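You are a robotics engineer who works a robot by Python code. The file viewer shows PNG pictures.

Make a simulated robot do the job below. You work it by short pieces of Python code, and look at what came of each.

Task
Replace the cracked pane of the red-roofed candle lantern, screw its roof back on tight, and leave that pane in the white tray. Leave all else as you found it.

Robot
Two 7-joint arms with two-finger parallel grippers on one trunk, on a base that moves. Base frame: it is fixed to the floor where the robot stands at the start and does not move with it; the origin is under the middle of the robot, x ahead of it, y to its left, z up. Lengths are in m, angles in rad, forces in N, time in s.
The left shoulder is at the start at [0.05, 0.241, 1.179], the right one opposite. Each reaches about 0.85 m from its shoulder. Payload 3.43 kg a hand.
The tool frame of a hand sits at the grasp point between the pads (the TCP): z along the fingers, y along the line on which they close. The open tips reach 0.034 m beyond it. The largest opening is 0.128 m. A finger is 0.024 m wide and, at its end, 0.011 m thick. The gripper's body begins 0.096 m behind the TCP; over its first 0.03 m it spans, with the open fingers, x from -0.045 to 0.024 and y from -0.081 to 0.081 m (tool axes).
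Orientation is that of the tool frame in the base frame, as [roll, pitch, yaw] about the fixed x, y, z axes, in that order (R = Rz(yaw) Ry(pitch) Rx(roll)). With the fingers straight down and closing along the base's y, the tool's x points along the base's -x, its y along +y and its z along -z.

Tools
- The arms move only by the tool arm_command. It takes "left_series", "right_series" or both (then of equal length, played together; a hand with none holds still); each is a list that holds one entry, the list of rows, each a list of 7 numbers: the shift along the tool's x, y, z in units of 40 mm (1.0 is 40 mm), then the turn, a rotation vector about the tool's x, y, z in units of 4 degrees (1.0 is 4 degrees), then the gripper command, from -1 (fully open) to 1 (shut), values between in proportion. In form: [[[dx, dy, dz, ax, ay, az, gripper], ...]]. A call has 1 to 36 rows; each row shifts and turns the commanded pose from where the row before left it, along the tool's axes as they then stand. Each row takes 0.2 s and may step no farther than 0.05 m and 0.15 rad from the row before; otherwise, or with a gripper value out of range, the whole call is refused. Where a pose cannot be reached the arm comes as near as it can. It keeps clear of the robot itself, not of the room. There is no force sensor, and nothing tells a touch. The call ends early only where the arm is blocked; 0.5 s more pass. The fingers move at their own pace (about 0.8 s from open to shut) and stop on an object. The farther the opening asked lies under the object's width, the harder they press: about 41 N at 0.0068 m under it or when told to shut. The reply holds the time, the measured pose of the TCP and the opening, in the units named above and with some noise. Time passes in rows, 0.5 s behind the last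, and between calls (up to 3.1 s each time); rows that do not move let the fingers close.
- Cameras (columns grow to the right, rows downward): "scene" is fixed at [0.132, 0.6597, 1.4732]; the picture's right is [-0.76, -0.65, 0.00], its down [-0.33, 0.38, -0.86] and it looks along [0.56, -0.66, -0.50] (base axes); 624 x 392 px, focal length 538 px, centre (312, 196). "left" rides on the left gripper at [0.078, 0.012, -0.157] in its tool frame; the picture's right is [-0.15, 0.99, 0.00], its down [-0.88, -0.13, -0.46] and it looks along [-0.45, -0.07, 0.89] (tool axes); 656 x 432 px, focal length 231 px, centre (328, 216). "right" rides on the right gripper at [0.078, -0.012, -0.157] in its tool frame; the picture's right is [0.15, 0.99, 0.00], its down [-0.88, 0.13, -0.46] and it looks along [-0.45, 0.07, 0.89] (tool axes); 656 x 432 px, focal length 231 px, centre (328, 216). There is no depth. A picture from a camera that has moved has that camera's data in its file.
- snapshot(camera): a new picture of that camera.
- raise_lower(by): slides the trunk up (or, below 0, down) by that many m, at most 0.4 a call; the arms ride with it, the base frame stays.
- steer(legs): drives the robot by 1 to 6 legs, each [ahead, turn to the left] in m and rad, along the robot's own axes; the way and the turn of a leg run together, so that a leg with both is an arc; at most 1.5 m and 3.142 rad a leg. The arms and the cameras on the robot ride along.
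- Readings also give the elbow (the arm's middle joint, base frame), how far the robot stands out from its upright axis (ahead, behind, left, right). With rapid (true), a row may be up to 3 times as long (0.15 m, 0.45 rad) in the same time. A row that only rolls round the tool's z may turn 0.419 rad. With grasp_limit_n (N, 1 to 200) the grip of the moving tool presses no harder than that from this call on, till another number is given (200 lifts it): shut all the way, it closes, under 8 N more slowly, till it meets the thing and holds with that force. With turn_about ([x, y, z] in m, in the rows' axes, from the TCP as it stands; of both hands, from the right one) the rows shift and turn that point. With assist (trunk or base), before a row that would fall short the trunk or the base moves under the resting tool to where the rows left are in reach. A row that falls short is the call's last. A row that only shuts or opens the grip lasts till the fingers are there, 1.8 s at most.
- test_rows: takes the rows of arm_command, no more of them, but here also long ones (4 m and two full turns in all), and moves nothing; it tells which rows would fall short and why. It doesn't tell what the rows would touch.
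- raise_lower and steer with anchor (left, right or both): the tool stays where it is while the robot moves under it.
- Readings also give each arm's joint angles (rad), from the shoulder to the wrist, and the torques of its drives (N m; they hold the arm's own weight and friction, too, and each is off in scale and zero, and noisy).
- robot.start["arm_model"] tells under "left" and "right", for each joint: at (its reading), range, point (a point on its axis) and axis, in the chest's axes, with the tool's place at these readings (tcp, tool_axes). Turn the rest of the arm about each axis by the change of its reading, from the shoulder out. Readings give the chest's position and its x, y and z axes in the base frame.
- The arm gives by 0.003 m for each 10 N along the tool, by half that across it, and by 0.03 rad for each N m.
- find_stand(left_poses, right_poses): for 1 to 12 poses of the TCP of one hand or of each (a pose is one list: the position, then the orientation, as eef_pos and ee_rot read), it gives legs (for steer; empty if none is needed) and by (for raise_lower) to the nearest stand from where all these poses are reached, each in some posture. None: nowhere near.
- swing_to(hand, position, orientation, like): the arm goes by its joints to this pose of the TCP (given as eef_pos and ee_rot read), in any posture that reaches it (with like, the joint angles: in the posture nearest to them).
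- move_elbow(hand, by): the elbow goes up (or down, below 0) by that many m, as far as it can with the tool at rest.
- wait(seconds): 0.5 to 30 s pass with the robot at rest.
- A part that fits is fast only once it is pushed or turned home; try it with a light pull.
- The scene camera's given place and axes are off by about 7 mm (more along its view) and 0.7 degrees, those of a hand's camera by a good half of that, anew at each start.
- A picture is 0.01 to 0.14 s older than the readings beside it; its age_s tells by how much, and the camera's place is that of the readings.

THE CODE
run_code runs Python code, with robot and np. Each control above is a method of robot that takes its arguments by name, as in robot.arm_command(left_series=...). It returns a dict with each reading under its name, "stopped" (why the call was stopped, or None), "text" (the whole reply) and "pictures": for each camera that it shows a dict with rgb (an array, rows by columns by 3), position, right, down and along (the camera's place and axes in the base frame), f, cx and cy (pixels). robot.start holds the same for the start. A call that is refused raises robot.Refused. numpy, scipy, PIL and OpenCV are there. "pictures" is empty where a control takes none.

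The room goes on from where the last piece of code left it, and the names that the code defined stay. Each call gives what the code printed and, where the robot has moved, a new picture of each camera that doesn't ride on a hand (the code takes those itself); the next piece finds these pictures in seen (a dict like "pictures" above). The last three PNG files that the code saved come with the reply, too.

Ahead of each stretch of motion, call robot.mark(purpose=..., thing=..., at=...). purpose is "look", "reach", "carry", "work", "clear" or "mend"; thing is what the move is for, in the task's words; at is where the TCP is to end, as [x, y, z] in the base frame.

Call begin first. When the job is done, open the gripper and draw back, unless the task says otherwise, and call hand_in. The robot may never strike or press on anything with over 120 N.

Request:
begin()

```text
The code runs in /workdir/runs/start0.
time_s: 0.0
left_eef_pos: [0.3018, 0.3202, 1.1943]
left_ee_rot: [3.141, 0.001, 3.139]
left_finger_gap: 0.1279
left_joint angles: [-0.009, 2.152, 0.592, 1.993, -0.791, 1.765, -2.454]
left_joint torques: [3.83, 6.63, 4.55, -4.2, 0.04, 0.07, -0.01]
left_elbow: [0.0674, 0.4927, 1.3594]
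right_eef_pos: [0.3715, 0.0198, 1.1649]
right_ee_rot: [-3.141, 0.001, 3.14]
right_finger_gap: 0.128
right_joint angles: [1.998, 0.138, -1.354, 1.518, -1.145, 1.845, -1.655]
right_joint torques: [12.21, 1.64, 5.87, -2.48, -0.11, -0.13, -0.21]
right_elbow: [0.3314, -0.2654, 1.3094]
trunk travel left (down, up): [-0.35, 0.051]
robot x, y, heading: [0.0003, 0.0029, -0.0]
stands out: [0.417, 0.28, 0.568, 0.324]
chest position: [0.0006, 0.0006, 1.1784]
chest axes: [[1.0, 0.0, 0.0], [0.0, 1.0, 0.0], [0.0, 0.0, 1.0]]
at 0 s; pictures: scene
```

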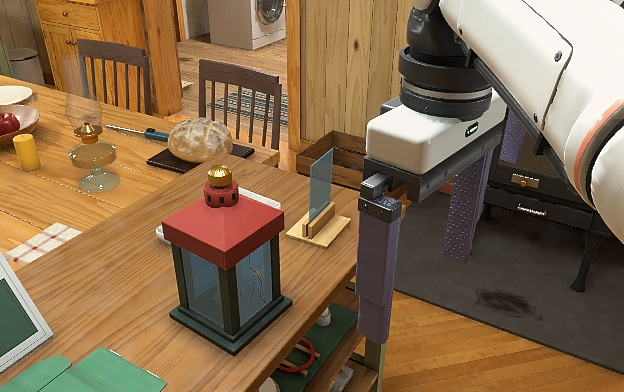

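```python
from PIL import Image
import json
print(robot.start.keys())
print(robot.start['arm_model'])
P={}
for c in ['scene','left','right']:
    r=robot.snapshot(camera=c)
    p=r['pictures'][c]; P[c]=p
    print(c,{k:v for k,v in p.items() if k!='rgb'})
    im=Image.fromarray(p['rgb']); im=im.resize((im.width*2,im.height*2),Image.LANCZOS); im.save(f'{c}.png')
```

```text
dict_keys(['stopped', 'text', 'time_s', 'left_eef_pos', 'left_ee_rot', 'left_finger_gap', 'left_joint angles', 'left_joint torques', 'left_elbow', 'right_eef_pos', 'right_ee_rot', 'right_finger_gap', 'right_joint angles', 'right_joint torques', 'right_elbow', 'trunk travel left (down, up)', 'robot x, y, heading', 'stands out', 'chest position', 'chest axes', 'pictures', 'arm_model'])
{'left': {'at': [-0.00855, 2.15269, 0.59184, 1.99369, -0.79151, 1.76488, -2.45463], 'range': [[-1.15192, 2.96706], [-0.40143, 2.56563], [-2.56563, 2.56563], [0.03491, 2.51327], [-2.86234, 2.86234], [-2.00713, 2.00713], [-3.00197, 3.00197]], 'point': [[0.05, 0.1768, 0.0], [0.05, 0.2412, 0.0], [0.0504, 0.3188, 0.0511], [0.0681, 0.494, 0.1795], [0.1479, 0.447, 0.2118], [0.3026, 0.32, 0.2512], [0.3026, 0.32, 0.1962]], 'axis': [[0.0, -1.0, 0.0], [1.0, 0.0, -0.0086], [-0.0047, -0.8354, -0.5496], [0.5519, 0.4561, -0.6982], [-0.7585, 0.6224, -0.1929], [0.6344, 0.773, -0.0002], [0.0001, 0.0002, 1.0]], 'slides': [False, False, False, False, False, False, False], 'tcp': [0.3026, 0.32, 0.0152], 'tool_axes': [[-1.0, 0.0002, 0.0001], [0.0002, 1.0, -0.0002], [-0.0001, -0.0002, -1.0]]}, 'right': {'at': [1.9984, 0.13823, -1.35525, 1.51896, -1.14529, 1.84551, -1.6544], 'range': [[-1.15192, 2.96706], [-0.40143, 2.56563], [-2.56563, 2.56563], [0.03491, 2.51327], [-2.86234, 2.86234], [-2.00713, 2.00713], [-3.00197, 3.00197]], 'point': [[0.05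, -0.1767, 0.0], [0.05, -0.2411, 0.0], [0.1338, -0.254, 0.0382], [0.3301, -0.2645, 0.1323], [0.3558, -0.1762, 0.1663], [0.3722, 0.0195, 0.2217], [0.3722, 0.0195, 0.1667]], 'axis': [[0.0, -1.0, 0.0], [0.4147, 0.0, -0.91], [0.9013, -0.1377, 0.4107], [-0.4319, -0.2119, 0.8767], [0.0804, 0.9591, 0.2714], [-0.9965, 0.0835, 0.0001], [-0.0001, 0.0001, -1.0]], 'slides': [False, False, False, False, False, False, False], 'tcp': [0.3721, 0.0195, -0.0143], 'tool_axes': [[-1.0, 0.0001, 0.0001], [0.0001, 1.0, 0.0001], [-0.0001, 0.0001, -1.0]]}}
scene {'position': array([0.132 , 0.6597, 1.4732]), 'right': array([-0.7598, -0.6502,  0.    ]), 'down': array([-0.3268,  0.3819, -0.8645]), 'along': array([ 0.5621, -0.6568, -0.5026]), 'f': 538.5, 'cx': 312.0, 'cy': 196.0, 'age_s': 0.076}
left {'position': array([0.2238, 0.3329, 1.3507]), 'right': array([ 0.1458,  0.9893, -0.    ]), 'down': array([ 0.8806, -0.1298,  0.4557]), 'along': array([ 0.4507, -0.0665, -0.8901]), 'f': 231.3, 'cx': 328.0, 'cy': 216.0, 'age_s': 0.078}
right {'position': array([0.2942, 0.0085, 1.3212]), 'right': array([-1.463e-01,  9.892e-01, -2.000e-04]), 'down': array([0.881 , 0.1304, 0.4548]), 'along': array([ 0.4499,  0.0664, -0.8906]), 'f': 231.3, 'cx': 328.0, 'cy': 216.0, 'age_s': 0.091}
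at 0 s; pictures: scene.png, left.png, right.png
```

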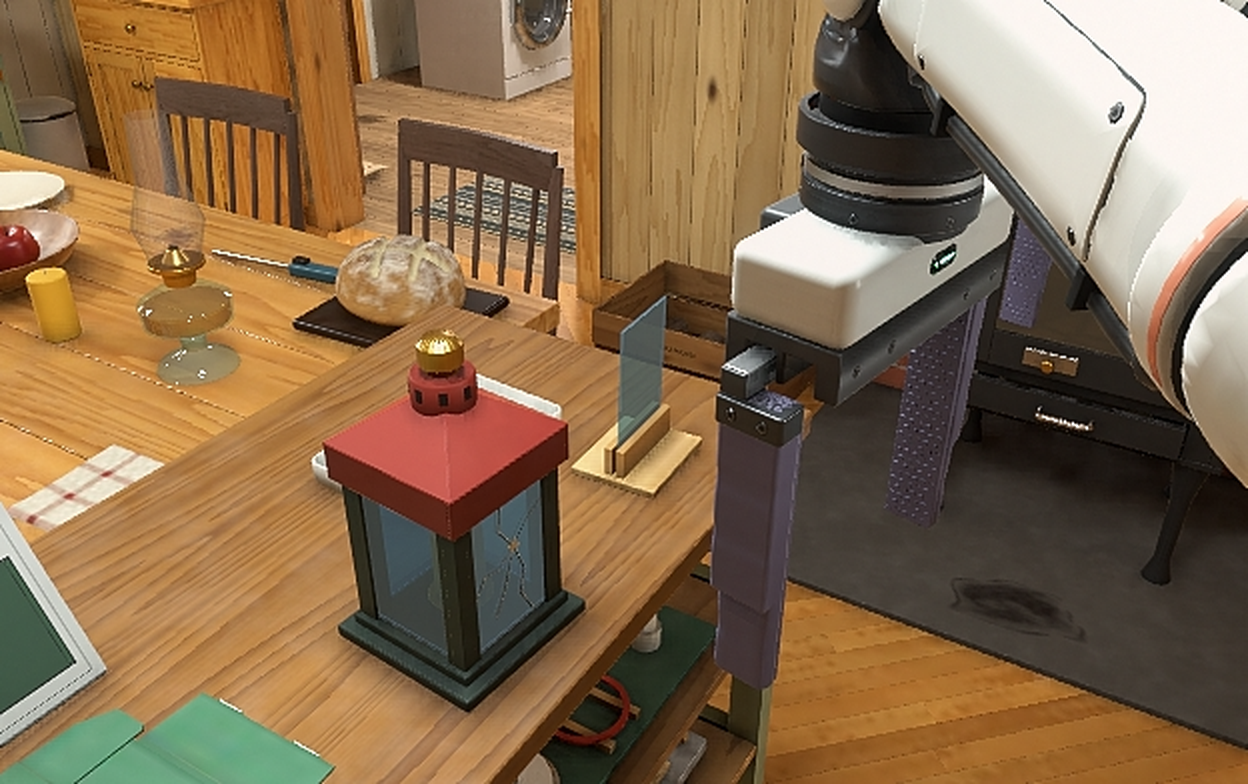

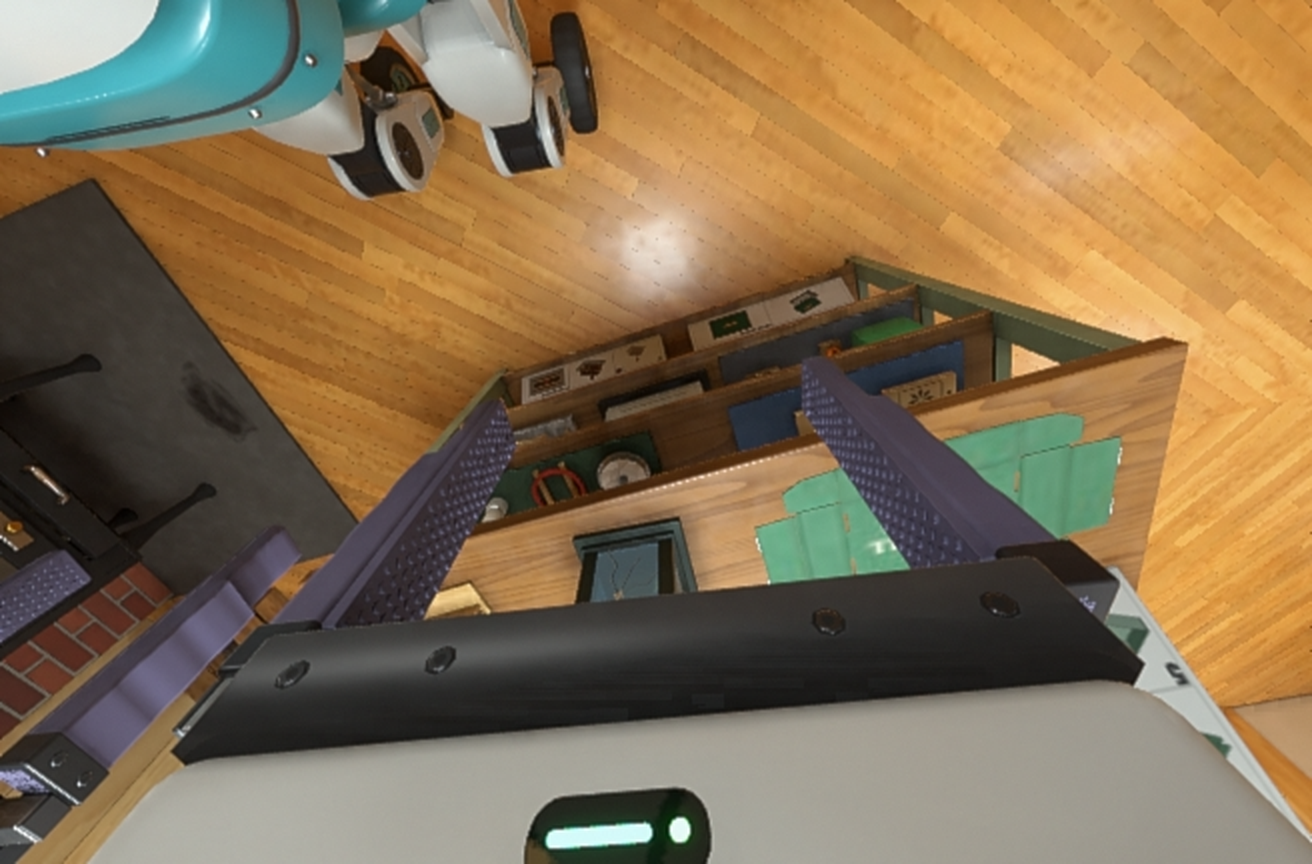

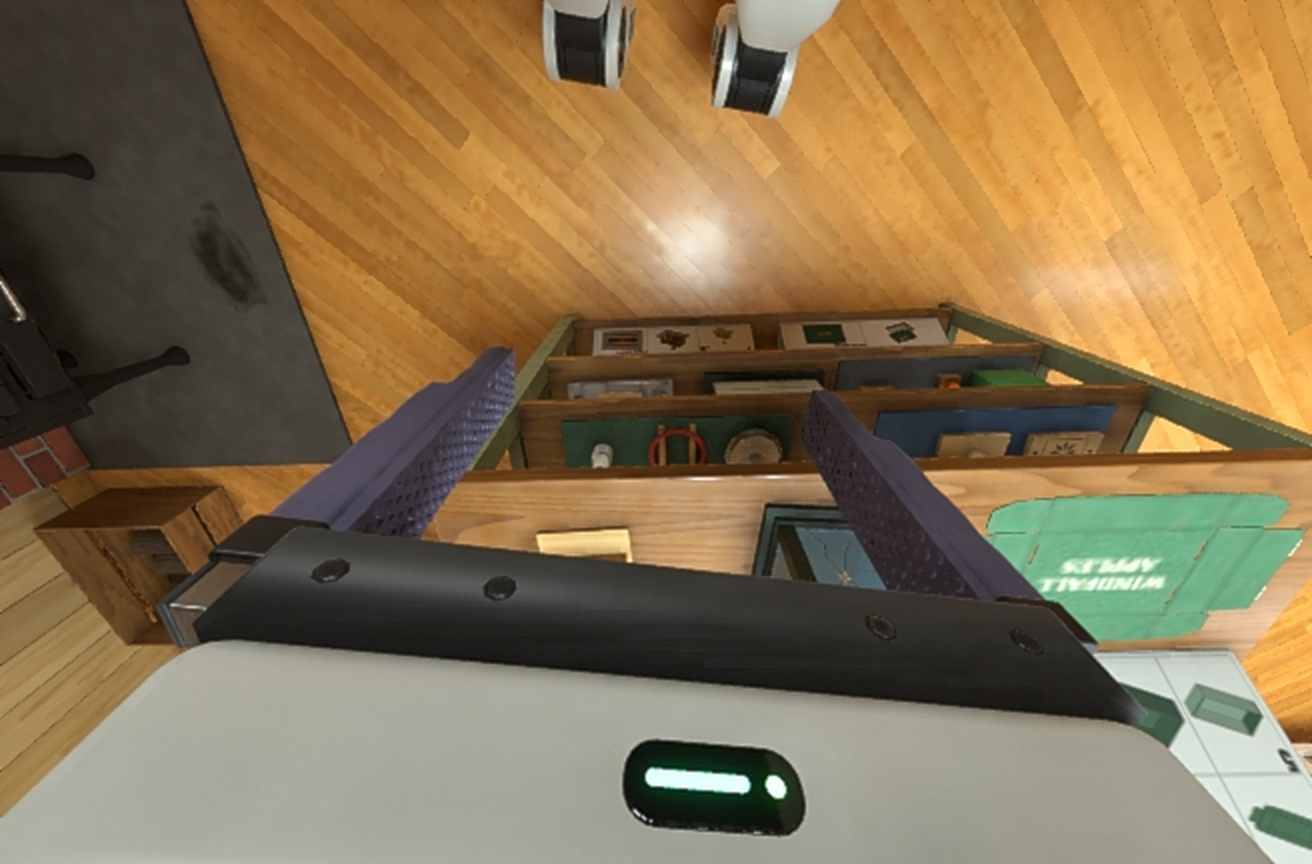

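```python
from scipy.spatial.transform import Rotation as Rot
import cv2
def snap(c,n=1):
    ims=[]
    for i in range(n):
        p=robot.snapshot(camera=c)['pictures'][c]; ims.append(p['rgb'].astype(float))
    p=dict(p); p['rgb']=np.clip(np.mean(ims,0),0,255).astype(np.uint8)
    return p
def crop(p,x0,y0,x1,y1,s,name,grid=10,gamma=1.0):
    a=p['rgb'][y0:y1,x0:x1]
    a=(255*(a/255.)**gamma).astype(np.uint8)
    a=cv2.resize(a,None,fx=s,fy=s,interpolation=cv2.INTER_CUBIC)
    if grid:
        for x in range((x0//grid+1)*grid,x1,grid):
            X=int((x-x0+0.5)*s); cv2.line(a,(X,0),(X,8),(255,255,0),1)
            if x%(2*grid)==0: cv2.putText(a,str(x),(X-12,20),0,0.4,(255,255,0),1)
        for y in range((y0//grid+1)*grid,y1,grid):
            Y=int((y-y0+0.5)*s); cv2.line(a,(0,Y),(8,Y),(255,255,0),1)
            if y%(2*grid)==0: cv2.putText(a,str(y),(10,Y+4),0,0.4,(255,255,0),1)
    Image.fromarray(a).save(name)
def ray(p,u,v):
    d=p['along']+p['right']*(u-p['cx'])/p['f']+p['down']*(v-p['cy'])/p['f']
    return p['position'],d/np.linalg.norm(d)
def onz(p,u,v,z):
    o,d=ray(p,u,v); return o+d*(z-o[2])/d[2]
def proj(p,X):
    X=np.asarray(X)-p['position']
    z=X@p['along']; return np.stack([p['cx']+p['f']*(X@p['right'])/z,p['cy']+p['f']*(X@p['down'])/z],-1)
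def tri(*obs):
    A=np.zeros((3,3));b=np.zeros(3)
    for p,u,v in obs:
        o,d=ray(p,u,v);M=np.eye(3)-np.outer(d,d);A+=M;b+=M@o
    X=np.linalg.solve(A,b)
    return X,[np.round(proj(p,X)-[u,v],1) for p,u,v in obs]
S0=snap('scene',6);L0=snap('left',4);R0=snap('right',4)
crop(S0,145,150,305,365,6,'a.png',gamma=0.8)
crop(S0,270,135,370,260,8,'b.png')
crop(R0,250,230,460,310,6,'c.png',gamma=0.8)
```

```text
at 0 s; pictures: a.png, b.png, c.png
```

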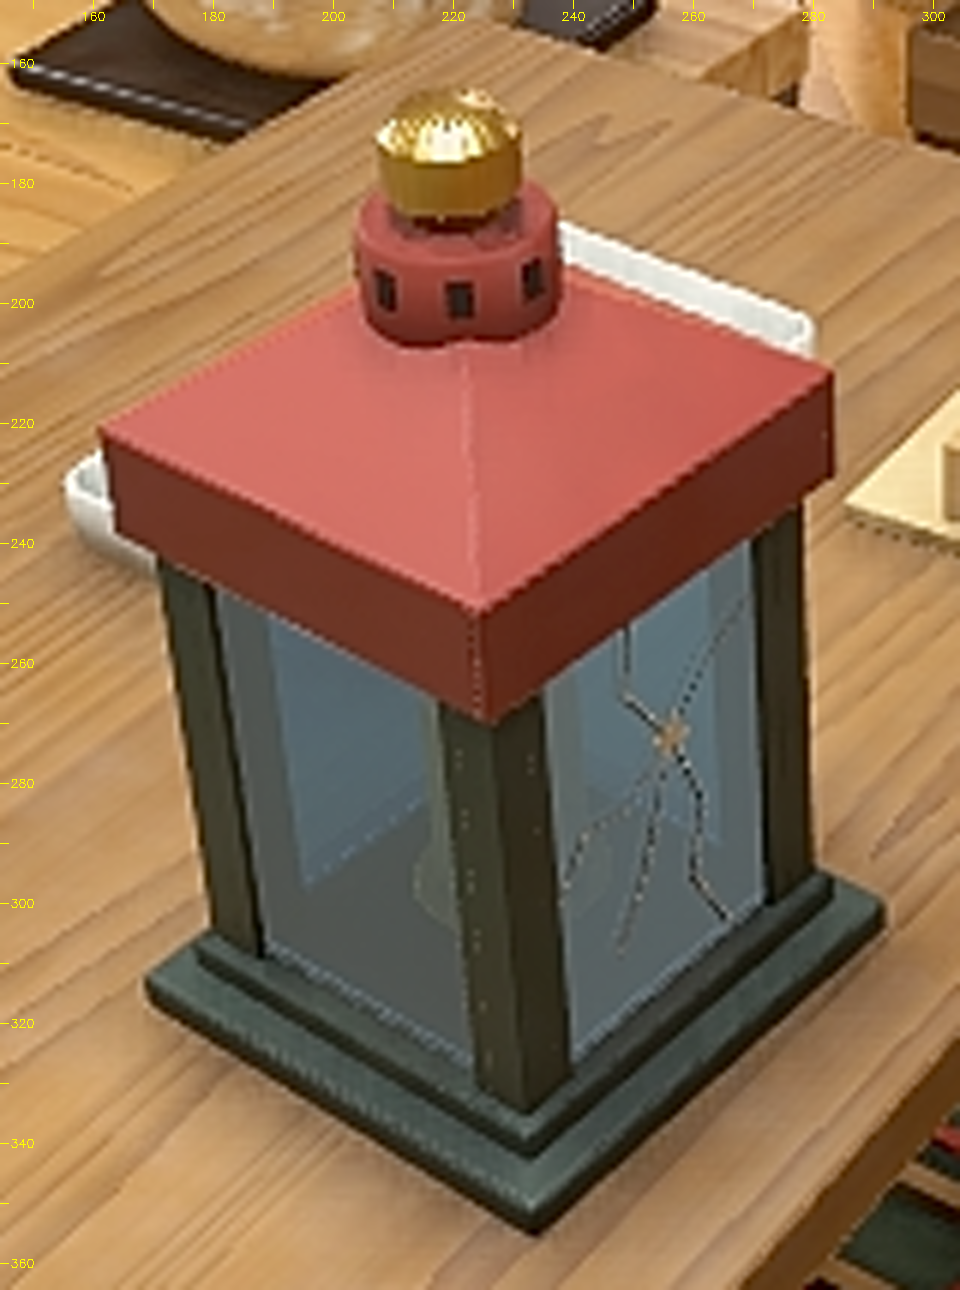

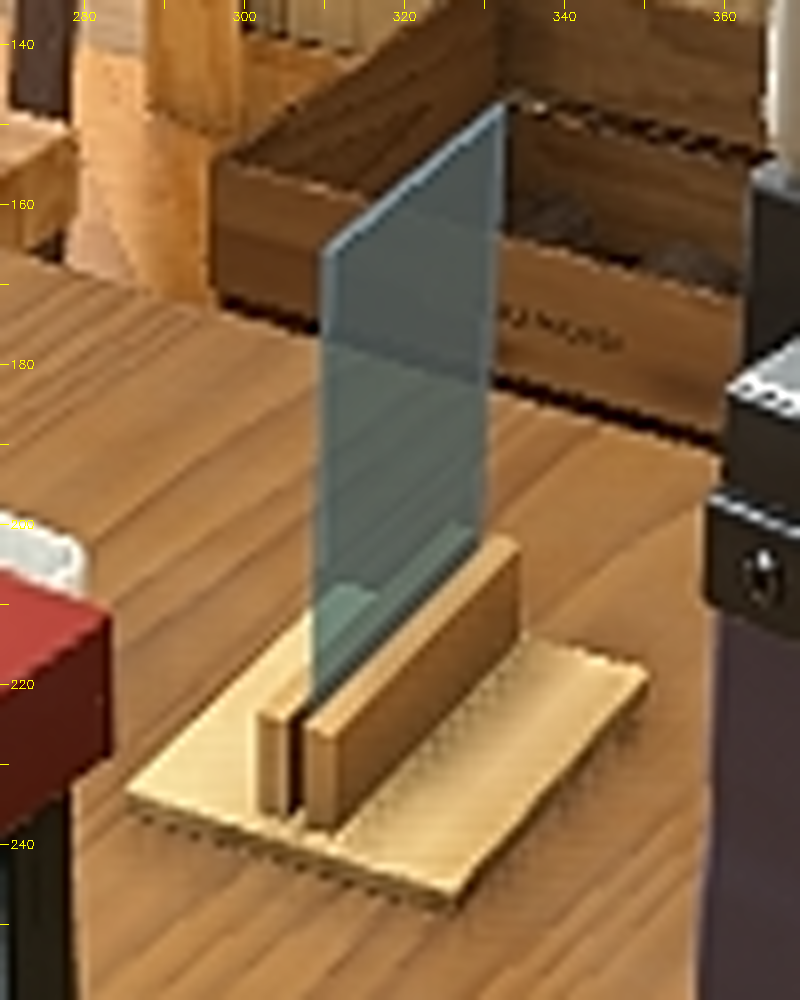

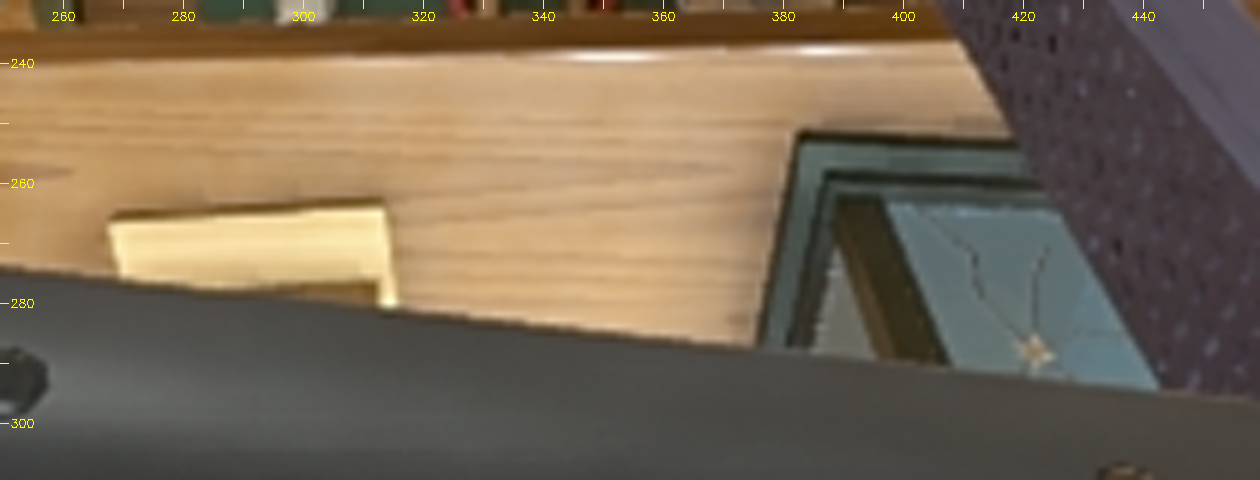

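```python
crop(L0,200,240,370,315,7,'c.png',gamma=0.8)
def cp(x0,y0,s,X,Y): return (x0+X/s-0.5,y0+Y/s-0.5)
sa=lambda X,Y:(S0,)+cp(145,150,6,X,Y)
sb=lambda X,Y:(S0,)+cp(270,135,8,X,Y)
rc=lambda X,Y:(R0,)+cp(250,230,6,X,Y)
print('crack',tri(sa(670,738),rc(1033,350)))
print('base corner',tri(sa(884,908),rc(797,140)))
print('stand c1',tri(sb(455,890),rc(385,207)))
print('stand c2',tri(sb(648,672),rc(109,223)))
```

```text
crack (array([0.59761612, 0.23950089, 0.98114859]), [array([0.6, 0.8]), array([0. , 0.8])])
base corner (array([0.58722593, 0.17651406, 0.89181187]), [array([0.4, 0.5]), array([-0. ,  0.5])])
stand c1 (array([0.63898138, 0.02578634, 0.8947752 ]), [array([0.3, 0.3]), array([-0. ,  0.4])])
stand c2 (array([ 0.66323145, -0.07975454,  0.89333871]), [array([0.1, 0.2]), array([-0. ,  0.2])])
at 0 s; pictures: c.png
```

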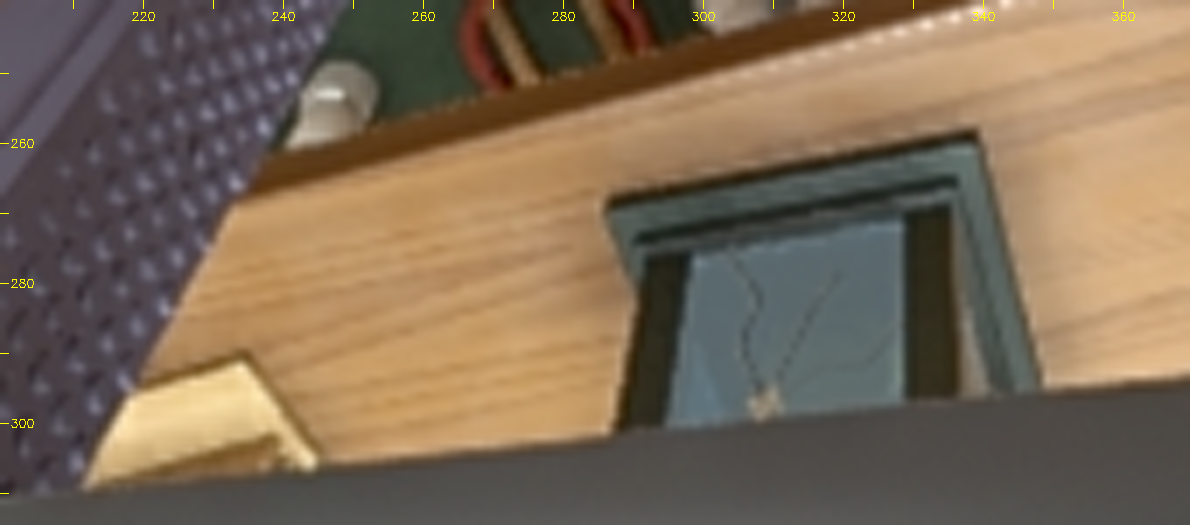

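```python
np.set_printoptions(precision=4,suppress=True)
lc=lambda X,Y:(L0,)+cp(200,240,7,X,Y)
print('crack',tri(sa(670,738),rc(1033,350),lc(765,403)))
print('base corner R',tri(sa(884,908),rc(797,140),lc(608,211)))
print('base corner L',tri(sa(535,1210),lc(978,143)))
print('stand c1',tri(sb(455,890),rc(385,207),lc(244,360)))
zt=0.892
for n,q in [('bR',sa(884,908)),('bL',sa(535,1210)),('bBL',sa(146,985))]:
    print(n,onz(*q,zt))
for n,q in [('s1',sb(455,890)),('s2',sb(648,672)),('s3',sb(127,793))]:
    print(n,onz(*q,zt))
# roof: vertical corners
for z in [1.04,1.05,1.06,1.07,1.08,1.09]:
    c=[onz(*q,z) for q in [sa(833,372),sa(478,612),sa(100,428)]]
    print(z,c,np.linalg.norm(c[0]-c[1]),np.linalg.norm(c[2]-c[1]),(c[0]+c[2])/2)
for z in [1.10,1.11,1.12,1.13,1.14,1.15]:
    print(z,onz(*sa(450,135),z))
for z in [1.0,1.02,1.04,1.05,1.06]:
    print(z,onz(*sb(325,255),z),onz(*sb(503,103),z))
for z in [0.91,0.92,0.93]:
    print(z,onz(*sb(312,705),z),onz(*sb(480,540),z))
```

```text
crack (array([0.5977, 0.2379, 0.9826]), [array([ 1.3, -0.5]), array([-0.5,  1.2]), array([ 1.1, -1.1])])
base corner R (array([0.5874, 0.1754, 0.8934]), [array([ 0.8, -0.7]), array([-0.4,  0.9]), array([ 0.7, -1. ])])
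base corner L (array([0.5822, 0.3081, 0.8891]), [array([-0.2, -0.3]), array([-0. , -0.2])])
stand c1 (array([0.6377, 0.0248, 0.8964]), [array([ 1.2, -0.4]), array([-0.4,  0.3]), array([ 1.1, -0.2])])
bR [0.5885 0.1762 0.892 ]
bL [0.5793 0.3101 0.892 ]
bBL [0.7142 0.3231 0.892 ]
s1 [0.6425 0.0222 0.892 ]
s2 [ 0.6651 -0.0818  0.892 ]
s3 [0.7275 0.0424 0.892 ]
1.04 [array([0.6191, 0.1578, 1.04  ]), array([0.6096, 0.2853, 1.04  ]), array([0.7388, 0.2947, 1.04  ])] 0.12790150546774667 0.12953393288529663 [0.679  0.2262 1.04  ]
1.05 [array([0.6079, 0.1693, 1.05  ]), array([0.5986, 0.2939, 1.05  ]), array([0.7248, 0.3031, 1.05  ])] 0.12494902380874977 0.126543768229588 [0.6663 0.2362 1.05  ]
1.06 [array([0.5966, 0.1809, 1.06  ]), array([0.5876, 0.3026, 1.06  ]), array([0.7108, 0.3115, 1.06  ])] 0.12199654214975279 0.12355360357387944 [0.6537 0.2462 1.06  ]
1.07 [array([0.5854, 0.1925, 1.07  ]), array([0.5765, 0.3112, 1.07  ]), array([0.6968, 0.32  , 1.07  ])] 0.11904406049075589 0.1205634389181708 [0.6411 0.2562 1.07  ]
1.08 [array([0.5741, 0.2041, 1.08  ]), array([0.5655, 0.3199, 1.08  ]), array([0.6828, 0.3284, 1.08  ])] 0.11609157883175898 0.11757327426246214 [0.6285 0.2662 1.08  ]
1.09 [array([0.5629, 0.2157, 1.09  ]), array([0.5545, 0.3285, 1.09  ]), array([0.6688, 0.3368, 1.09  ])] 0.11313909717276208 0.11458310960675372 [0.6158 0.2763 1.09  ]
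1.1 [0.7007 0.2076 1.1   ]
1.11 [0.6855 0.2198 1.11  ]
1.12 [0.6702 0.2319 1.12  ]
1.13 [0.655 0.244 1.13 ]
1.14 [0.6397 0.2561 1.14  ]
1.15 [0.6245 0.2682 1.15  ]
1.0 [ 0.738  -0.0428  1.    ] [ 0.7594 -0.1382  1.    ]
1.02 [ 0.7124 -0.0131  1.02  ] [ 0.7329 -0.1045  1.02  ]
1.04 [0.6868 0.0166 1.04  ] [ 0.7063 -0.0708  1.04  ]
1.05 [0.6739 0.0314 1.05  ] [ 0.6931 -0.0539  1.05  ]
1.06 [0.6611 0.0463 1.06  ] [ 0.6798 -0.0371  1.06  ]
0.91 [0.7009 0.0053 0.91  ] [ 0.7189 -0.081   0.91  ]
0.92 [0.6908 0.0169 0.92  ] [ 0.7085 -0.0679  0.92  ]
0.93 [0.6807 0.0285 0.93  ] [ 0.698  -0.0547  0.93  ]
at 0 s; pictures: none, as the robot has not moved
```

```python
def rect(p,z,xr,yr,res,name=None,step=0.1):
    xs=np.arange(xr[1],xr[0],-res); ys=np.arange(yr[1],yr[0],-res)
    X,Y=np.meshgrid(xs,ys,indexing='ij')
    uv=proj(p,np.stack([X,Y,np.full_like(X,z)],-1)).astype(np.float32)
    a=cv2.remap(p['rgb'],uv[...,0],uv[...,1],cv2.INTER_CUBIC)
    for x in np.arange(np.ceil(xr[0]/step)*step,xr[1],step):
        r=int(round((xr[1]-x)/res)); cv2.line(a,(0,r),(a.shape[1],r),(0,255,255),1); cv2.putText(a,'%.2f'%x,(2,r-2),0,0.45,(255,255,255),1)
    for y in np.arange(np.ceil(yr[0]/step)*step,yr[1],step):
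        c=int(round((yr[1]-y)/res)); cv2.line(a,(c,0),(c,a.shape[0]),(0,255,255),1); cv2.putText(a,'%.2f'%y,(c+2,12),0,0.45,(255,255,255),1)
    if name: Image.fromarray(a).save(name)
    return a
rect(S0,0.885,(0.45,1.15),(-0.35,0.75),0.001,'a.png')
rect(R0,0.885,(0.45,0.85),(-0.35,0.95),0.001,'b.png')
print('wheels',onz(R0,295,45,0.06),onz(R0,375,57,0.06),onz(L0,195,98,0.06),onz(L0,265,87,0.06),onz(L0,292,65,0.06))
print('legs',onz(R0,284,158,0.0),onz(R0,473,152,0.0),onz(L0,427,129,0.0))
print('post', [onz(*sa(*q),0.903) for q in [(530,1112),(812,872),(212,935)]])
print('step', [onz(*sa(*q),0.903) for q in [(530,1135),(833,880),(195,945)]])
print('tray', [onz(*sa(*q),0.905) for q in [(62,480),(815,318),(560,222)]])
```

```text
wheels [ 0.1086 -0.1674  0.06  ] [0.0998 0.1948 0.06  ] [ 0.1291 -0.3215  0.06  ] [0.1334 0.0356 0.06  ] [0.0642 0.1854 0.06  ]
legs [ 0.6319 -0.1947  0.    ] [0.4429 0.8539 0.    ] [0.4552 0.8492 0.    ]
post [array([0.5954, 0.296 , 0.903 ]), array([0.6041, 0.1873, 0.903 ]), array([0.7057, 0.3068, 0.903 ])]
step [array([0.5897, 0.3012, 0.903 ]), array([0.5976, 0.186 , 0.903 ]), array([0.7059, 0.3121, 0.903 ])]
tray [array([0.9117, 0.207 , 0.905 ]), array([ 0.7997, -0.0203,  0.905 ]), array([ 0.9161, -0.0095,  0.905 ])]
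at 0 s; pictures: a.png, b.png
```

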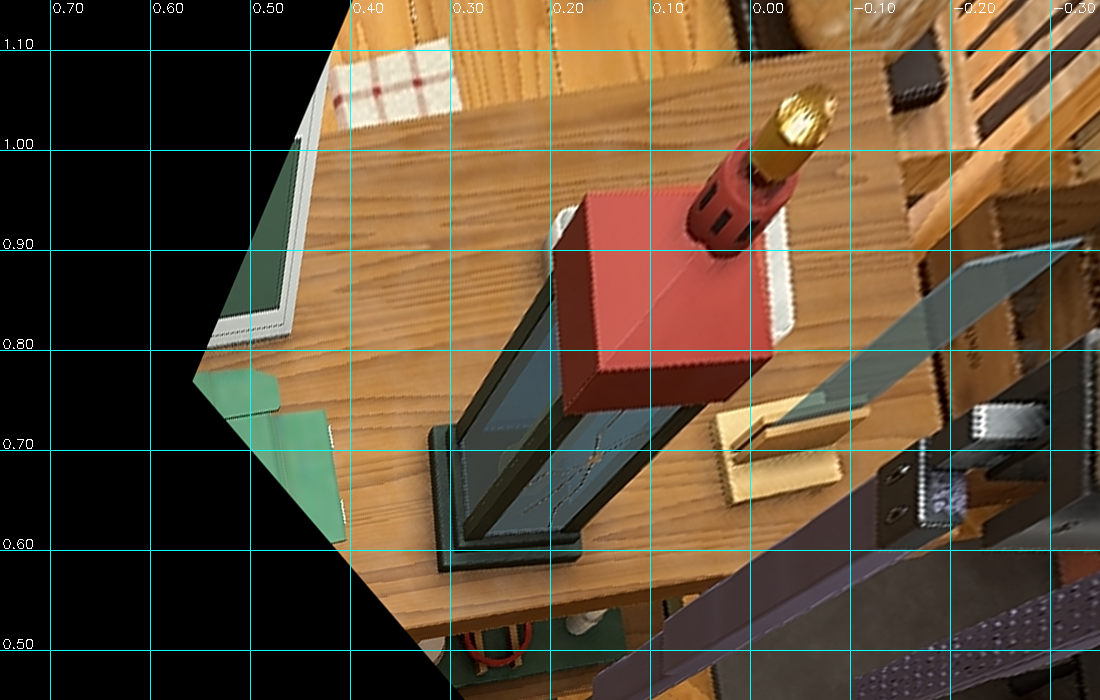

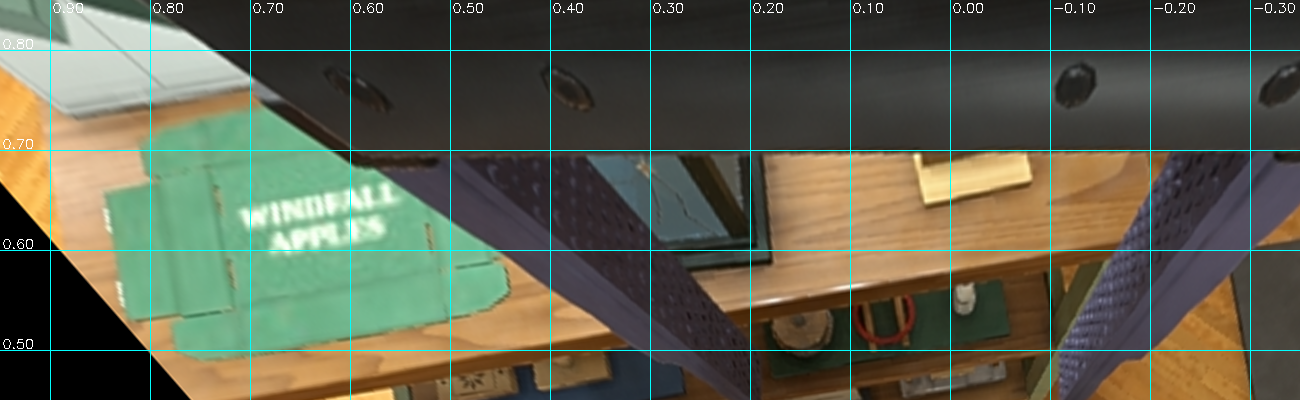

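```python
from scipy.optimize import least_squares
AM=robot.start['arm_model']
def fk(h,q):
    m=AM[h]; R=np.eye(3); t=np.zeros(3); pts=[]
    for i in range(7):
        a=np.array(m['axis'][i]);a=a/np.linalg.norm(a);p=np.array(m['point'][i])
        pts.append(R@p+t)
        Ri=Rot.from_rotvec(a*(q[i]-m['at'][i])).as_matrix()
        t=R@(p-Ri@p)+t; R=R@Ri
    return R@np.array(m['tcp'])+t, R@np.array(m['tool_axes']).T, pts
def Rz(a): return Rot.from_euler('z',a).as_matrix()
def down(yaw): return Rz(yaw)@np.diag([-1.,1,-1])
def frame(z,x):
    z=np.array(z,float);z/=np.linalg.norm(z);x=np.array(x,float);x-=z*(x@z);x/=np.linalg.norm(x)
    return np.stack([x,np.cross(z,x),z],1)
def ik(h,p,R,stand,q0=None,n=1,seed=0):
    bx,by,hd,cz=stand
    pl=Rz(-hd)@(np.array(p)-[bx,by,cz]); Rl=Rz(-hd)@R
    rg=np.array(AM[h]['range']); mid=rg.mean(1); half=(rg[:,1]-rg[:,0])/2
    rs=np.random.RandomState(seed); out=[]
    for k in range(n):
        qs=np.array(q0 if q0 is not None else AM[h]['at']) if k==0 else mid+half*rs.uniform(-.8,.8,7)
        qs=np.clip(qs,rg[:,0]+1e-3,rg[:,1]-1e-3)
        def f(q):
            a,b,_=fk(h,q)
            return np.r_[(a-pl)*10,Rot.from_matrix(b@Rl.T).as_rotvec()*2,0.02*((q-mid)/half)**3,0.003*(q-qs)]
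        s=least_squares(f,qs,bounds=(rg[:,0],rg[:,1]),max_nfev=60)
        e=np.linalg.norm(s.fun[:6]); mg=np.min(np.minimum(s.x-rg[:,0],rg[:,1]-s.x))
        el=Rz(hd)@fk(h,s.x)[2][3]+[bx,by,cz]
        out.append((round(e,3),round(mg,2),np.round(s.x,2),np.round(el,2)))
    return out
d=np.radians
ly=d(4.5)
def side(pitch,yaw=ly): return frame(Rz(yaw)@[0,-np.cos(pitch),-np.sin(pitch)],[0,0,1])
for st in [(0.265,0.047,d(20),1.229),(0.265,0.047,d(20),1.179),(0.28,0.062,d(25),1.229),(0.30,0.05,d(19),1.229)]:
    print(st)
    for n,h,p,R in [('nut','right',(0.651,0.249,1.14),down(d(20))),('nutup','right',(0.651,0.249,1.22),down(d(20))),
      ('pane+','right',(0.603,0.245,1.22),down(ly+d(90))),('pane-','right',(0.603,0.245,1.22),down(ly-d(90))),('panelo','right',(0.603,0.245,1.05),down(ly+d(90))),
      ('spare','right',(0.695,-0.025,1.05),down(d(102))),('roofdown','right',(0.64,0.1,0.96),down(d(10))),
      ('tray a','right',(0.855,0.05,0.95),frame([0,np.cos(d(25)),-np.sin(d(25))],[-1,0,0])),('tray b','right',(0.855,0.05,0.95),frame([0,np.cos(d(25)),-np.sin(d(25))],[1,0,0])),
      ('hold','left',(0.647,0.30,0.985),side(d(5))),('prehold','left',(0.64,0.39,0.99),side(d(5)))]:
        print('  ',n,ik(h,p,R,st)[0])
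```

```text
(0.265, 0.047, np.float64(0.3490658503988659), 1.229)
   nut (np.float64(0.0), np.float64(0.41), array([ 2.04,  0.01, -1.71,  1.32, -1.08,  1.57, -1.87]), array([ 0.65, -0.05,  1.37]))
   nutup (np.float64(0.0), np.float64(0.31), array([ 2.19, -0.04, -1.7 ,  1.14, -0.94,  1.7 , -1.97]), array([ 0.62, -0.05,  1.41]))
   pane+ (np.float64(0.001), np.float64(0.0), array([ 2.  , -0.04, -1.34,  1.29, -1.2 ,  1.87, -3.  ]), array([ 0.65, -0.04,  1.36]))
   pane- (np.float64(0.0), np.float64(0.37), array([ 2.26, -0.03, -1.69,  1.29, -0.87,  1.64,  0.  ]), array([ 0.61, -0.05,  1.42]))
   panelo (np.float64(0.0), np.float64(0.09), array([ 1.8 ,  0.02, -1.64,  1.56, -1.34,  1.51, -2.92]), array([ 0.67, -0.05,  1.3 ]))
   spare (np.float64(0.536), np.float64(0.0), array([ 1.44,  0.81, -1.21,  2.23, -1.57,  1.92, -3.  ]), array([ 0.68, -0.28,  1.21]))
   roofdown (np.float64(0.0), np.float64(0.5), array([ 1.68,  0.49, -1.8 ,  2.01, -1.56,  1.37, -1.46]), array([ 0.7 , -0.19,  1.26]))
   tray a (np.float64(0.0), np.float64(0.21), array([ 0.51,  0.7 , -0.39,  1.39, -1.32,  1.16, -2.79]), array([ 0.59, -0.3 ,  1.03]))
   tray b (np.float64(1.063), np.float64(0.0), array([ 1.86,  0.66, -2.57,  1.28, -2.86, -0.79, -3.  ]), array([ 0.69, -0.25,  1.29]))
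   hold (np.float64(0.545), np.float64(0.0), array([-1.15,  2.57,  0.27,  1.62,  0.71,  1.18, -2.57]), array([0.41, 0.53, 1.32]))
   prehold (np.float64(0.559), np.float64(0.0), array([-1.15,  2.57,  0.1 ,  1.42,  0.72,  1.43, -2.56]), array([0.4 , 0.53, 1.32]))
(0.265, 0.047, np.float64(0.3490658503988659), 1.179)
   nut (np.float64(0.0), np.float64(0.36), array([ 2.14, -0.02, -1.71,  1.22, -0.99,  1.64, -1.93]), array([ 0.63, -0.05,  1.34]))
   nutup (np.float64(0.0), np.float64(0.21), array([ 2.27, -0.09, -1.71,  0.97, -0.88,  1.8 , -2.05]), array([ 0.6 , -0.04,  1.38]))
   pane+ (np.float64(0.052), np.float64(0.0), array([ 2.02, -0.09, -1.2 ,  1.18, -1.25,  2.01, -3.  ]), array([ 0.64, -0.03,  1.32]))
   pane- (np.float64(0.0), np.float64(0.27), array([ 2.34, -0.07, -1.7 ,  1.14, -0.8 ,  1.74, -0.07]), array([ 0.59, -0.05,  1.39]))
   panelo (np.float64(0.0), np.float64(0.06), array([ 1.89,  0.02, -1.58,  1.52, -1.25,  1.58, -2.94]), array([ 0.67, -0.05,  1.28]))
   spare (np.float64(0.513), np.float64(0.0), array([ 1.5 ,  0.79, -1.09,  2.18, -1.44,  2.01, -3.  ]), array([ 0.68, -0.28,  1.17]))
   roofdown (np.float64(0.0), np.float64(0.5), array([ 1.82,  0.5 , -1.78,  2.01, -1.41,  1.4 , -1.49]), array([ 0.7 , -0.19,  1.24]))
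   tray a (np.float64(0.0), np.float64(0.32), array([ 0.59,  0.79, -0.45,  1.48, -1.26,  1.15, -2.68]), array([ 0.6 , -0.32,  1.  ]))
   tray b (np.float64(0.956), np.float64(0.0), array([ 1.97,  0.71, -2.57,  1.35, -2.86, -0.81, -3.  ]), array([ 0.68, -0.27,  1.26]))
   hold (np.float64(0.284), np.float64(0.0), array([-1.15,  2.57,  0.32,  1.55,  0.7 ,  1.3 , -2.48]), array([0.41, 0.53, 1.27]))
   prehold (np.float64(0.312), np.float64(0.0), array([-1.15,  2.57,  0.14,  1.34,  0.72,  1.56, -2.48]), array([0.4 , 0.53, 1.27]))
(0.28, 0.062, np.float64(0.4363323129985824), 1.229)
   nut (np.float64(0.0), np.float64(0.47), array([ 2.08,  0.17, -1.72,  1.53, -1.07,  1.54, -1.74]), array([ 0.69, -0.05,  1.38]))
   nutup (np.float64(0.0), np.float64(0.34), array([ 2.23,  0.13, -1.71,  1.36, -0.92,  1.66, -1.84]), array([ 0.66, -0.05,  1.42]))
   pane+ (np.float64(0.0), np.float64(0.08), array([ 2.12,  0.12, -1.49,  1.48, -1.03,  1.75, -2.92]), array([ 0.67, -0.04,  1.39]))
   pane- (np.float64(0.0), np.float64(0.39), array([ 2.28,  0.12, -1.69,  1.49, -0.87,  1.61,  0.13]), array([ 0.65, -0.05,  1.43]))
   panelo (np.float64(0.0), np.float64(0.22), array([ 1.83,  0.16, -1.65,  1.74, -1.33,  1.49, -2.79]), array([ 0.71, -0.03,  1.31]))
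   spare (np.float64(0.428), np.float64(0.0), array([ 1.27,  0.95, -1.  ,  2.35, -1.52,  2.01, -3.  ]), array([ 0.7 , -0.28,  1.18]))
   roofdown (np.float64(0.0), np.float64(0.34), array([ 1.67,  0.64, -1.8 ,  2.17, -1.6 ,  1.39, -1.36]), array([ 0.73, -0.18,  1.25]))
   tray a (np.float64(0.001), np.float64(0.21), array([ 0.28,  0.86, -0.24,  1.55, -1.23,  1.1 , -2.79]), array([ 0.59, -0.31,  1.04]))
   tray b (np.float64(1.219), np.float64(0.0), array([ 1.86,  0.84, -2.57,  1.33, -2.86, -0.85, -3.  ]), array([ 0.71, -0.25,  1.27]))
   hold (np.float64(0.667), np.float64(0.0), array([-1.15,  2.57,  0.39,  1.7 ,  0.64,  1.06, -2.51]), array([0.38, 0.55, 1.32]))
   prehold (np.float64(0.632), np.float64(0.0), array([-1.15,  2.57,  0.24,  1.48,  0.64,  1.32, -2.51]), array([0.38, 0.56, 1.32]))
(0.3, 0.05, np.float64(0.33161255787892263), 1.229)
   nut (np.float64(0.0), np.float64(0.39), array([ 2.07, -0.01, -1.69,  1.41, -1.06,  1.54, -1.78]), array([ 0.68, -0.05,  1.38]))
   nutup (np.float64(0.0), np.float64(0.34), array([ 2.22, -0.05, -1.67,  1.24, -0.91,  1.67, -1.88]), array([ 0.65, -0.05,  1.41]))
   pane+ (np.float64(0.0), np.float64(0.04), array([ 2.13, -0.05, -1.46,  1.37, -1.03,  1.74, -2.96]), array([ 0.66, -0.04,  1.39]))
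   pane- (np.float64(0.0), np.float64(0.35), array([ 2.28, -0.05, -1.65,  1.37, -0.85,  1.61,  0.08]), array([ 0.64, -0.05,  1.43]))
   panelo (np.float64(0.0), np.float64(0.18), array([ 1.82, -0.02, -1.63,  1.63, -1.33,  1.49, -2.82]), array([ 0.7 , -0.04,  1.3 ]))
   spare (np.float64(0.37), np.float64(0.0), array([ 1.31,  0.77, -1.06,  2.29, -1.54,  2.01, -3.  ]), array([ 0.71, -0.28,  1.18]))
   roofdown (np.float64(0.0), np.float64(0.42), array([ 1.69,  0.45, -1.81,  2.09, -1.57,  1.36, -1.35]), array([ 0.73, -0.18,  1.26]))
   tray a (np.float64(0.001), np.float64(0.23), array([ 0.49,  0.84, -0.54,  1.54, -1.19,  1.  , -2.78]), array([ 0.61, -0.34,  1.05]))
   tray b (np.float64(1.119), np.float64(0.0), array([ 1.91,  0.7 , -2.57,  1.46, -2.86, -0.67, -3.  ]), array([ 0.71, -0.27,  1.3 ]))
   hold (np.float64(0.389), np.float64(0.0), array([-1.15,  2.57,  0.19,  1.67,  0.74,  1.25, -2.66]), array([0.45, 0.53, 1.32]))
   prehold (np.float64(0.411), np.float64(0.0), array([-1.15,  2.57,  0.01,  1.46,  0.74,  1.51, -2.66]), array([0.45, 0.53, 1.32]))
at 0 s; pictures: none, as the robot has not moved
```

```python
def show(l,k=3):
    l=sorted(l,key=lambda o:(o[0]>0.01,-o[1] if o[0]<=0.01 else o[0])); seenq=[]
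    for o in l:
        if any(np.abs(o[2]-s).max()<0.5 for s in seenq): continue
        seenq.append(o[2]); print('     ',float(o[0]),float(o[1]),o[2],o[3])
        if len(seenq)>=k: break
for st in [(0.265,0.047,d(20),1.2),(0.25,0.12,d(5),1.2)]:
    print(st)
    for pit in [5,20,35]:
        print('  hold',pit); show(ik('left',(0.647,0.30,0.985),side(d(pit)),st,n=10))
    for sg in [-1,1]:
        print('  tray',sg); show(ik('right',(0.855,0.05,0.95),frame([0,np.cos(d(25)),-np.sin(d(25))],[sg,0,0]),st,n=10))
```

```text
(0.265, 0.047, np.float64(0.3490658503988659), 1.2)
  hold 5
      0.0 0.65 [ 0.93  0.8  -1.18  1.32 -0.45  1.36 -1.75] [0.34 0.55 1.07]
      0.0 0.41 [ 0.6   0.56 -0.49  1.32  2.2  -1.59  1.68] [0.33 0.49 0.99]
      0.0 0.05 [ 1.6   0.71 -2.31  1.32 -2.81 -1.33  0.88] [0.39 0.55 1.19]
  hold 20
      0.0 0.75 [ 1.08  0.86 -1.27  1.46 -0.63  1.26 -1.57] [0.33 0.57 1.1 ]
      0.0 0.56 [ 0.77  0.72 -0.74  1.46  2.18 -1.45  1.76] [0.33 0.54 1.04]
      0.0 0.0 [ 1.88 -0.24  2.57  1.46 -1.65 -1.9   0.35] [0.53 0.33 1.28]
  hold 35
      0.0 0.79 [ 1.24  0.88 -1.35  1.58 -0.85  1.21 -1.36] [0.34 0.57 1.14]
      0.0 0.65 [ 1.    0.81 -1.    1.58  2.09 -1.36  1.89] [0.34 0.56 1.09]
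      0.0 0.0 [-1.15  2.47  0.65  1.58  0.01  0.97 -1.95] [0.39 0.54 1.29]
  tray -1
      0.0 0.73 [ 0.51  0.64 -0.25  1.44  1.71 -1.27  0.45] [ 0.59 -0.29  0.99]
      0.0 0.29 [ 0.54  0.73 -0.37  1.44 -1.33  1.19 -2.71] [ 0.59 -0.3   1.01]
      0.0 0.18 [ 1.62  0.98 -2.15  1.44  0.04  0.71  2.83] [ 0.66 -0.33  1.2 ]
  tray 1
      0.0 1.07 [ 0.78  0.95 -0.88  1.44 -0.93  0.92  0.29] [ 0.61 -0.34  1.07]
      0.0 0.31 [ 0.5   0.63 -0.22  1.44  1.69 -1.29 -2.69] [ 0.59 -0.28  0.99]
      0.061 0.0 [ 1.35  1.04 -1.75  1.44  2.86 -0.73  3.  ] [ 0.64 -0.35  1.16]
(0.25, 0.12, np.float64(0.08726646259971647), 1.2)
  hold 5
      0.0 0.82 [ 0.37  0.95 -0.58  1.69 -0.66  1.15 -1.58] [0.34 0.62 1.03]
      0.0 0.6 [ 0.2   0.64 -0.15  1.69  2.12 -1.41  1.8 ] [0.33 0.55 0.96]
      0.0 0.01 [ 1.61  1.06 -2.27  1.69 -2.86 -1.03  0.83] [0.42 0.64 1.19]
  hold 20
      0.0 0.7 [ 0.58  1.08 -0.75  1.82 -0.82  1.06 -1.37] [0.35 0.64 1.08]
      0.0 0.7 [ 0.33  0.83 -0.31  1.82  2.03 -1.3   1.95] [0.35 0.6  1.  ]
      0.0 0.06 [-1.09  2.22  0.43  1.82  0.36  0.87 -2.3 ] [0.44 0.62 1.27]
  hold 35
      0.0 0.6 [ 0.84  1.12 -0.94  1.91 -1.05  1.07 -1.09] [0.37 0.65 1.11]
      0.0 0.6 [ 0.74  1.08 -0.81  1.91  2.04 -1.12  2.08] [0.37 0.64 1.09]
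      0.0 0.2 [-0.95  2.22  0.47  1.91 -0.01  0.69 -1.89] [0.43 0.62 1.3 ]
  tray -1
      0.0 0.59 [ 0.87  0.44 -0.52  0.98  1.77 -1.42  0.2 ] [ 0.56 -0.22  1.03]
      0.0 0.2 [ 1.6  -0.2   2.26  0.98 -1.12 -1.77 -0.73] [ 0.62 -0.04  1.2 ]
      0.0 0.15 [ 1.51  0.61 -2.05  0.98 -0.    1.04  2.86] [ 0.6  -0.25  1.18]
  tray 1
      0.0 0.88 [ 1.18  0.64 -1.33  0.98 -0.67  1.13  0.02] [ 0.58 -0.26  1.11]
      0.0 0.21 [ 1.62 -0.19  2.31  0.98 -1.16 -1.74  2.4 ] [ 0.62 -0.05  1.2 ]
      0.0 0.07 [ 0.86  0.41 -0.45  0.98  1.72 -1.45 -2.93] [ 0.56 -0.21  1.03]
at 0 s; pictures: none, as the robot has not moved
```

```python
def pose(r,h): return np.array(r[h+'_eef_pos']),Rot.from_euler('xyz',r[h+'_ee_rot']).as_matrix()
def meas(n=6,cam='scene'):
    rs=[robot.snapshot(camera=cam) for i in range(n)]
    out={}
    for h in ['left','right']:
        ps=np.array([pose(r,h)[0] for r in rs]); Rm=Rot.from_matrix([pose(r,h)[1] for r in rs]).mean().as_matrix()
        out[h]=(ps.mean(0),Rm); out[h+'_sd']=ps.std(0)
        out[h+'_gap']=np.mean([r[h+'_finger_gap'] for r in rs]); out[h+'_q']=np.mean([r[h+'_joint angles'] for r in rs],0)
        out[h+'_tau']=np.mean([r[h+'_joint torques'] for r in rs],0)
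    out['r']=rs[-1]
    return out
m=meas(); print(m['left'],m['left_sd'],m['right'],m['right_sd'])
robot.mark(purpose='reach',thing='red-roofed candle lantern',at=[0.611,0.211,1.205])
r=robot.raise_lower(by=0.04); print(r['stopped'],r['right_eef_pos'])
r=robot.steer(legs=[[0.28,0.384]]); print(r['text'])
```

```text
Traceback (most recent call last):
  File "code8", line 13, in <module>
    m=meas(); print(m['left'],m['left_sd'],m['right'],m['right_sd'])
  File "code8", line 7, in meas
    ps=np.array([pose(r,h)[0] for r in rs]); Rm=Rot.from_matrix([pose(r,h)[1] for r in rs]).mean().as_matrix()
                 ~~~~^^^^^
  File "code8", line 2, in pose
    def pose(r,h): return np.array(r[h+'_eef_pos']),Rot.from_euler('xyz',r[h+'_ee_rot']).as_matrix()
                                   ~^^^^^^^^^^^^^^
KeyError: 'left_eef_pos'
at 0 s; pictures: none, as the robot has not moved
```

```python
r=robot.snapshot(camera='right'); print(r.keys(), r['text'])
print([robot.snapshot(camera='right')['pictures']['right']['position'] for i in range(3)])
robot.mark(purpose='reach',thing='red-roofed candle lantern',at=[0.611,0.211,1.205])
r=robot.raise_lower(by=0.04); print(r['stopped'],r['right_eef_pos'])
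r=robot.steer(legs=[[0.28,0.384]]); print(r['text']); last=r
R1=snap('right',3); L1=snap('left',3)
crop(R1,0,0,656,432,2,'a.png',grid=20); crop(L1,0,0,656,432,2,'b.png',grid=20)
```

```text
dict_keys(['stopped', 'text', 'taken', 'pictures']) taken
[array([0.2942, 0.0085, 1.3212]), array([0.2942, 0.0085, 1.3212]), array([0.2942, 0.0085, 1.3212])]
None [0.3716, 0.0199, 1.2048]
time_s: 3.4
left_eef_pos: [0.431, 0.4606, 1.2332]
left_ee_rot: [3.141, 0.001, -2.762]
left_finger_gap: 0.1279
left_joint angles: [-0.009, 2.15, 0.592, 1.997, -0.794, 1.765, -2.452]
left_joint torques: [3.9, 6.35, 4.75, -4.36, 0.08, 0.1, -0.06]
left_elbow: [0.1473, 0.5352, 1.3988]
right_eef_pos: [0.6068, 0.2083, 1.205]
right_ee_rot: [3.14, 0.0, -2.761]
right_finger_gap: 0.128
right_joint angles: [1.997, 0.136, -1.354, 1.518, -1.147, 1.845, -1.653]
right_joint torques: [12.51, 1.9, 5.75, -2.51, -0.07, -0.11, -0.24]
right_elbow: [0.6709, -0.0715, 1.349]
trunk travel left (down, up): [-0.391, 0.011]
robot x, y, heading: [0.2689, 0.0509, 0.379]
stands out: [0.417, 0.28, 0.569, 0.323]
chest position: [0.2691, 0.052, 1.2184]
chest axes: [[0.9284, 0.3717, -0.0003], [-0.3717, 0.9284, 0.0], [0.0003, 0.0001, 1.0]]
at 3 s; pictures: scene, a.png, b.png
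```

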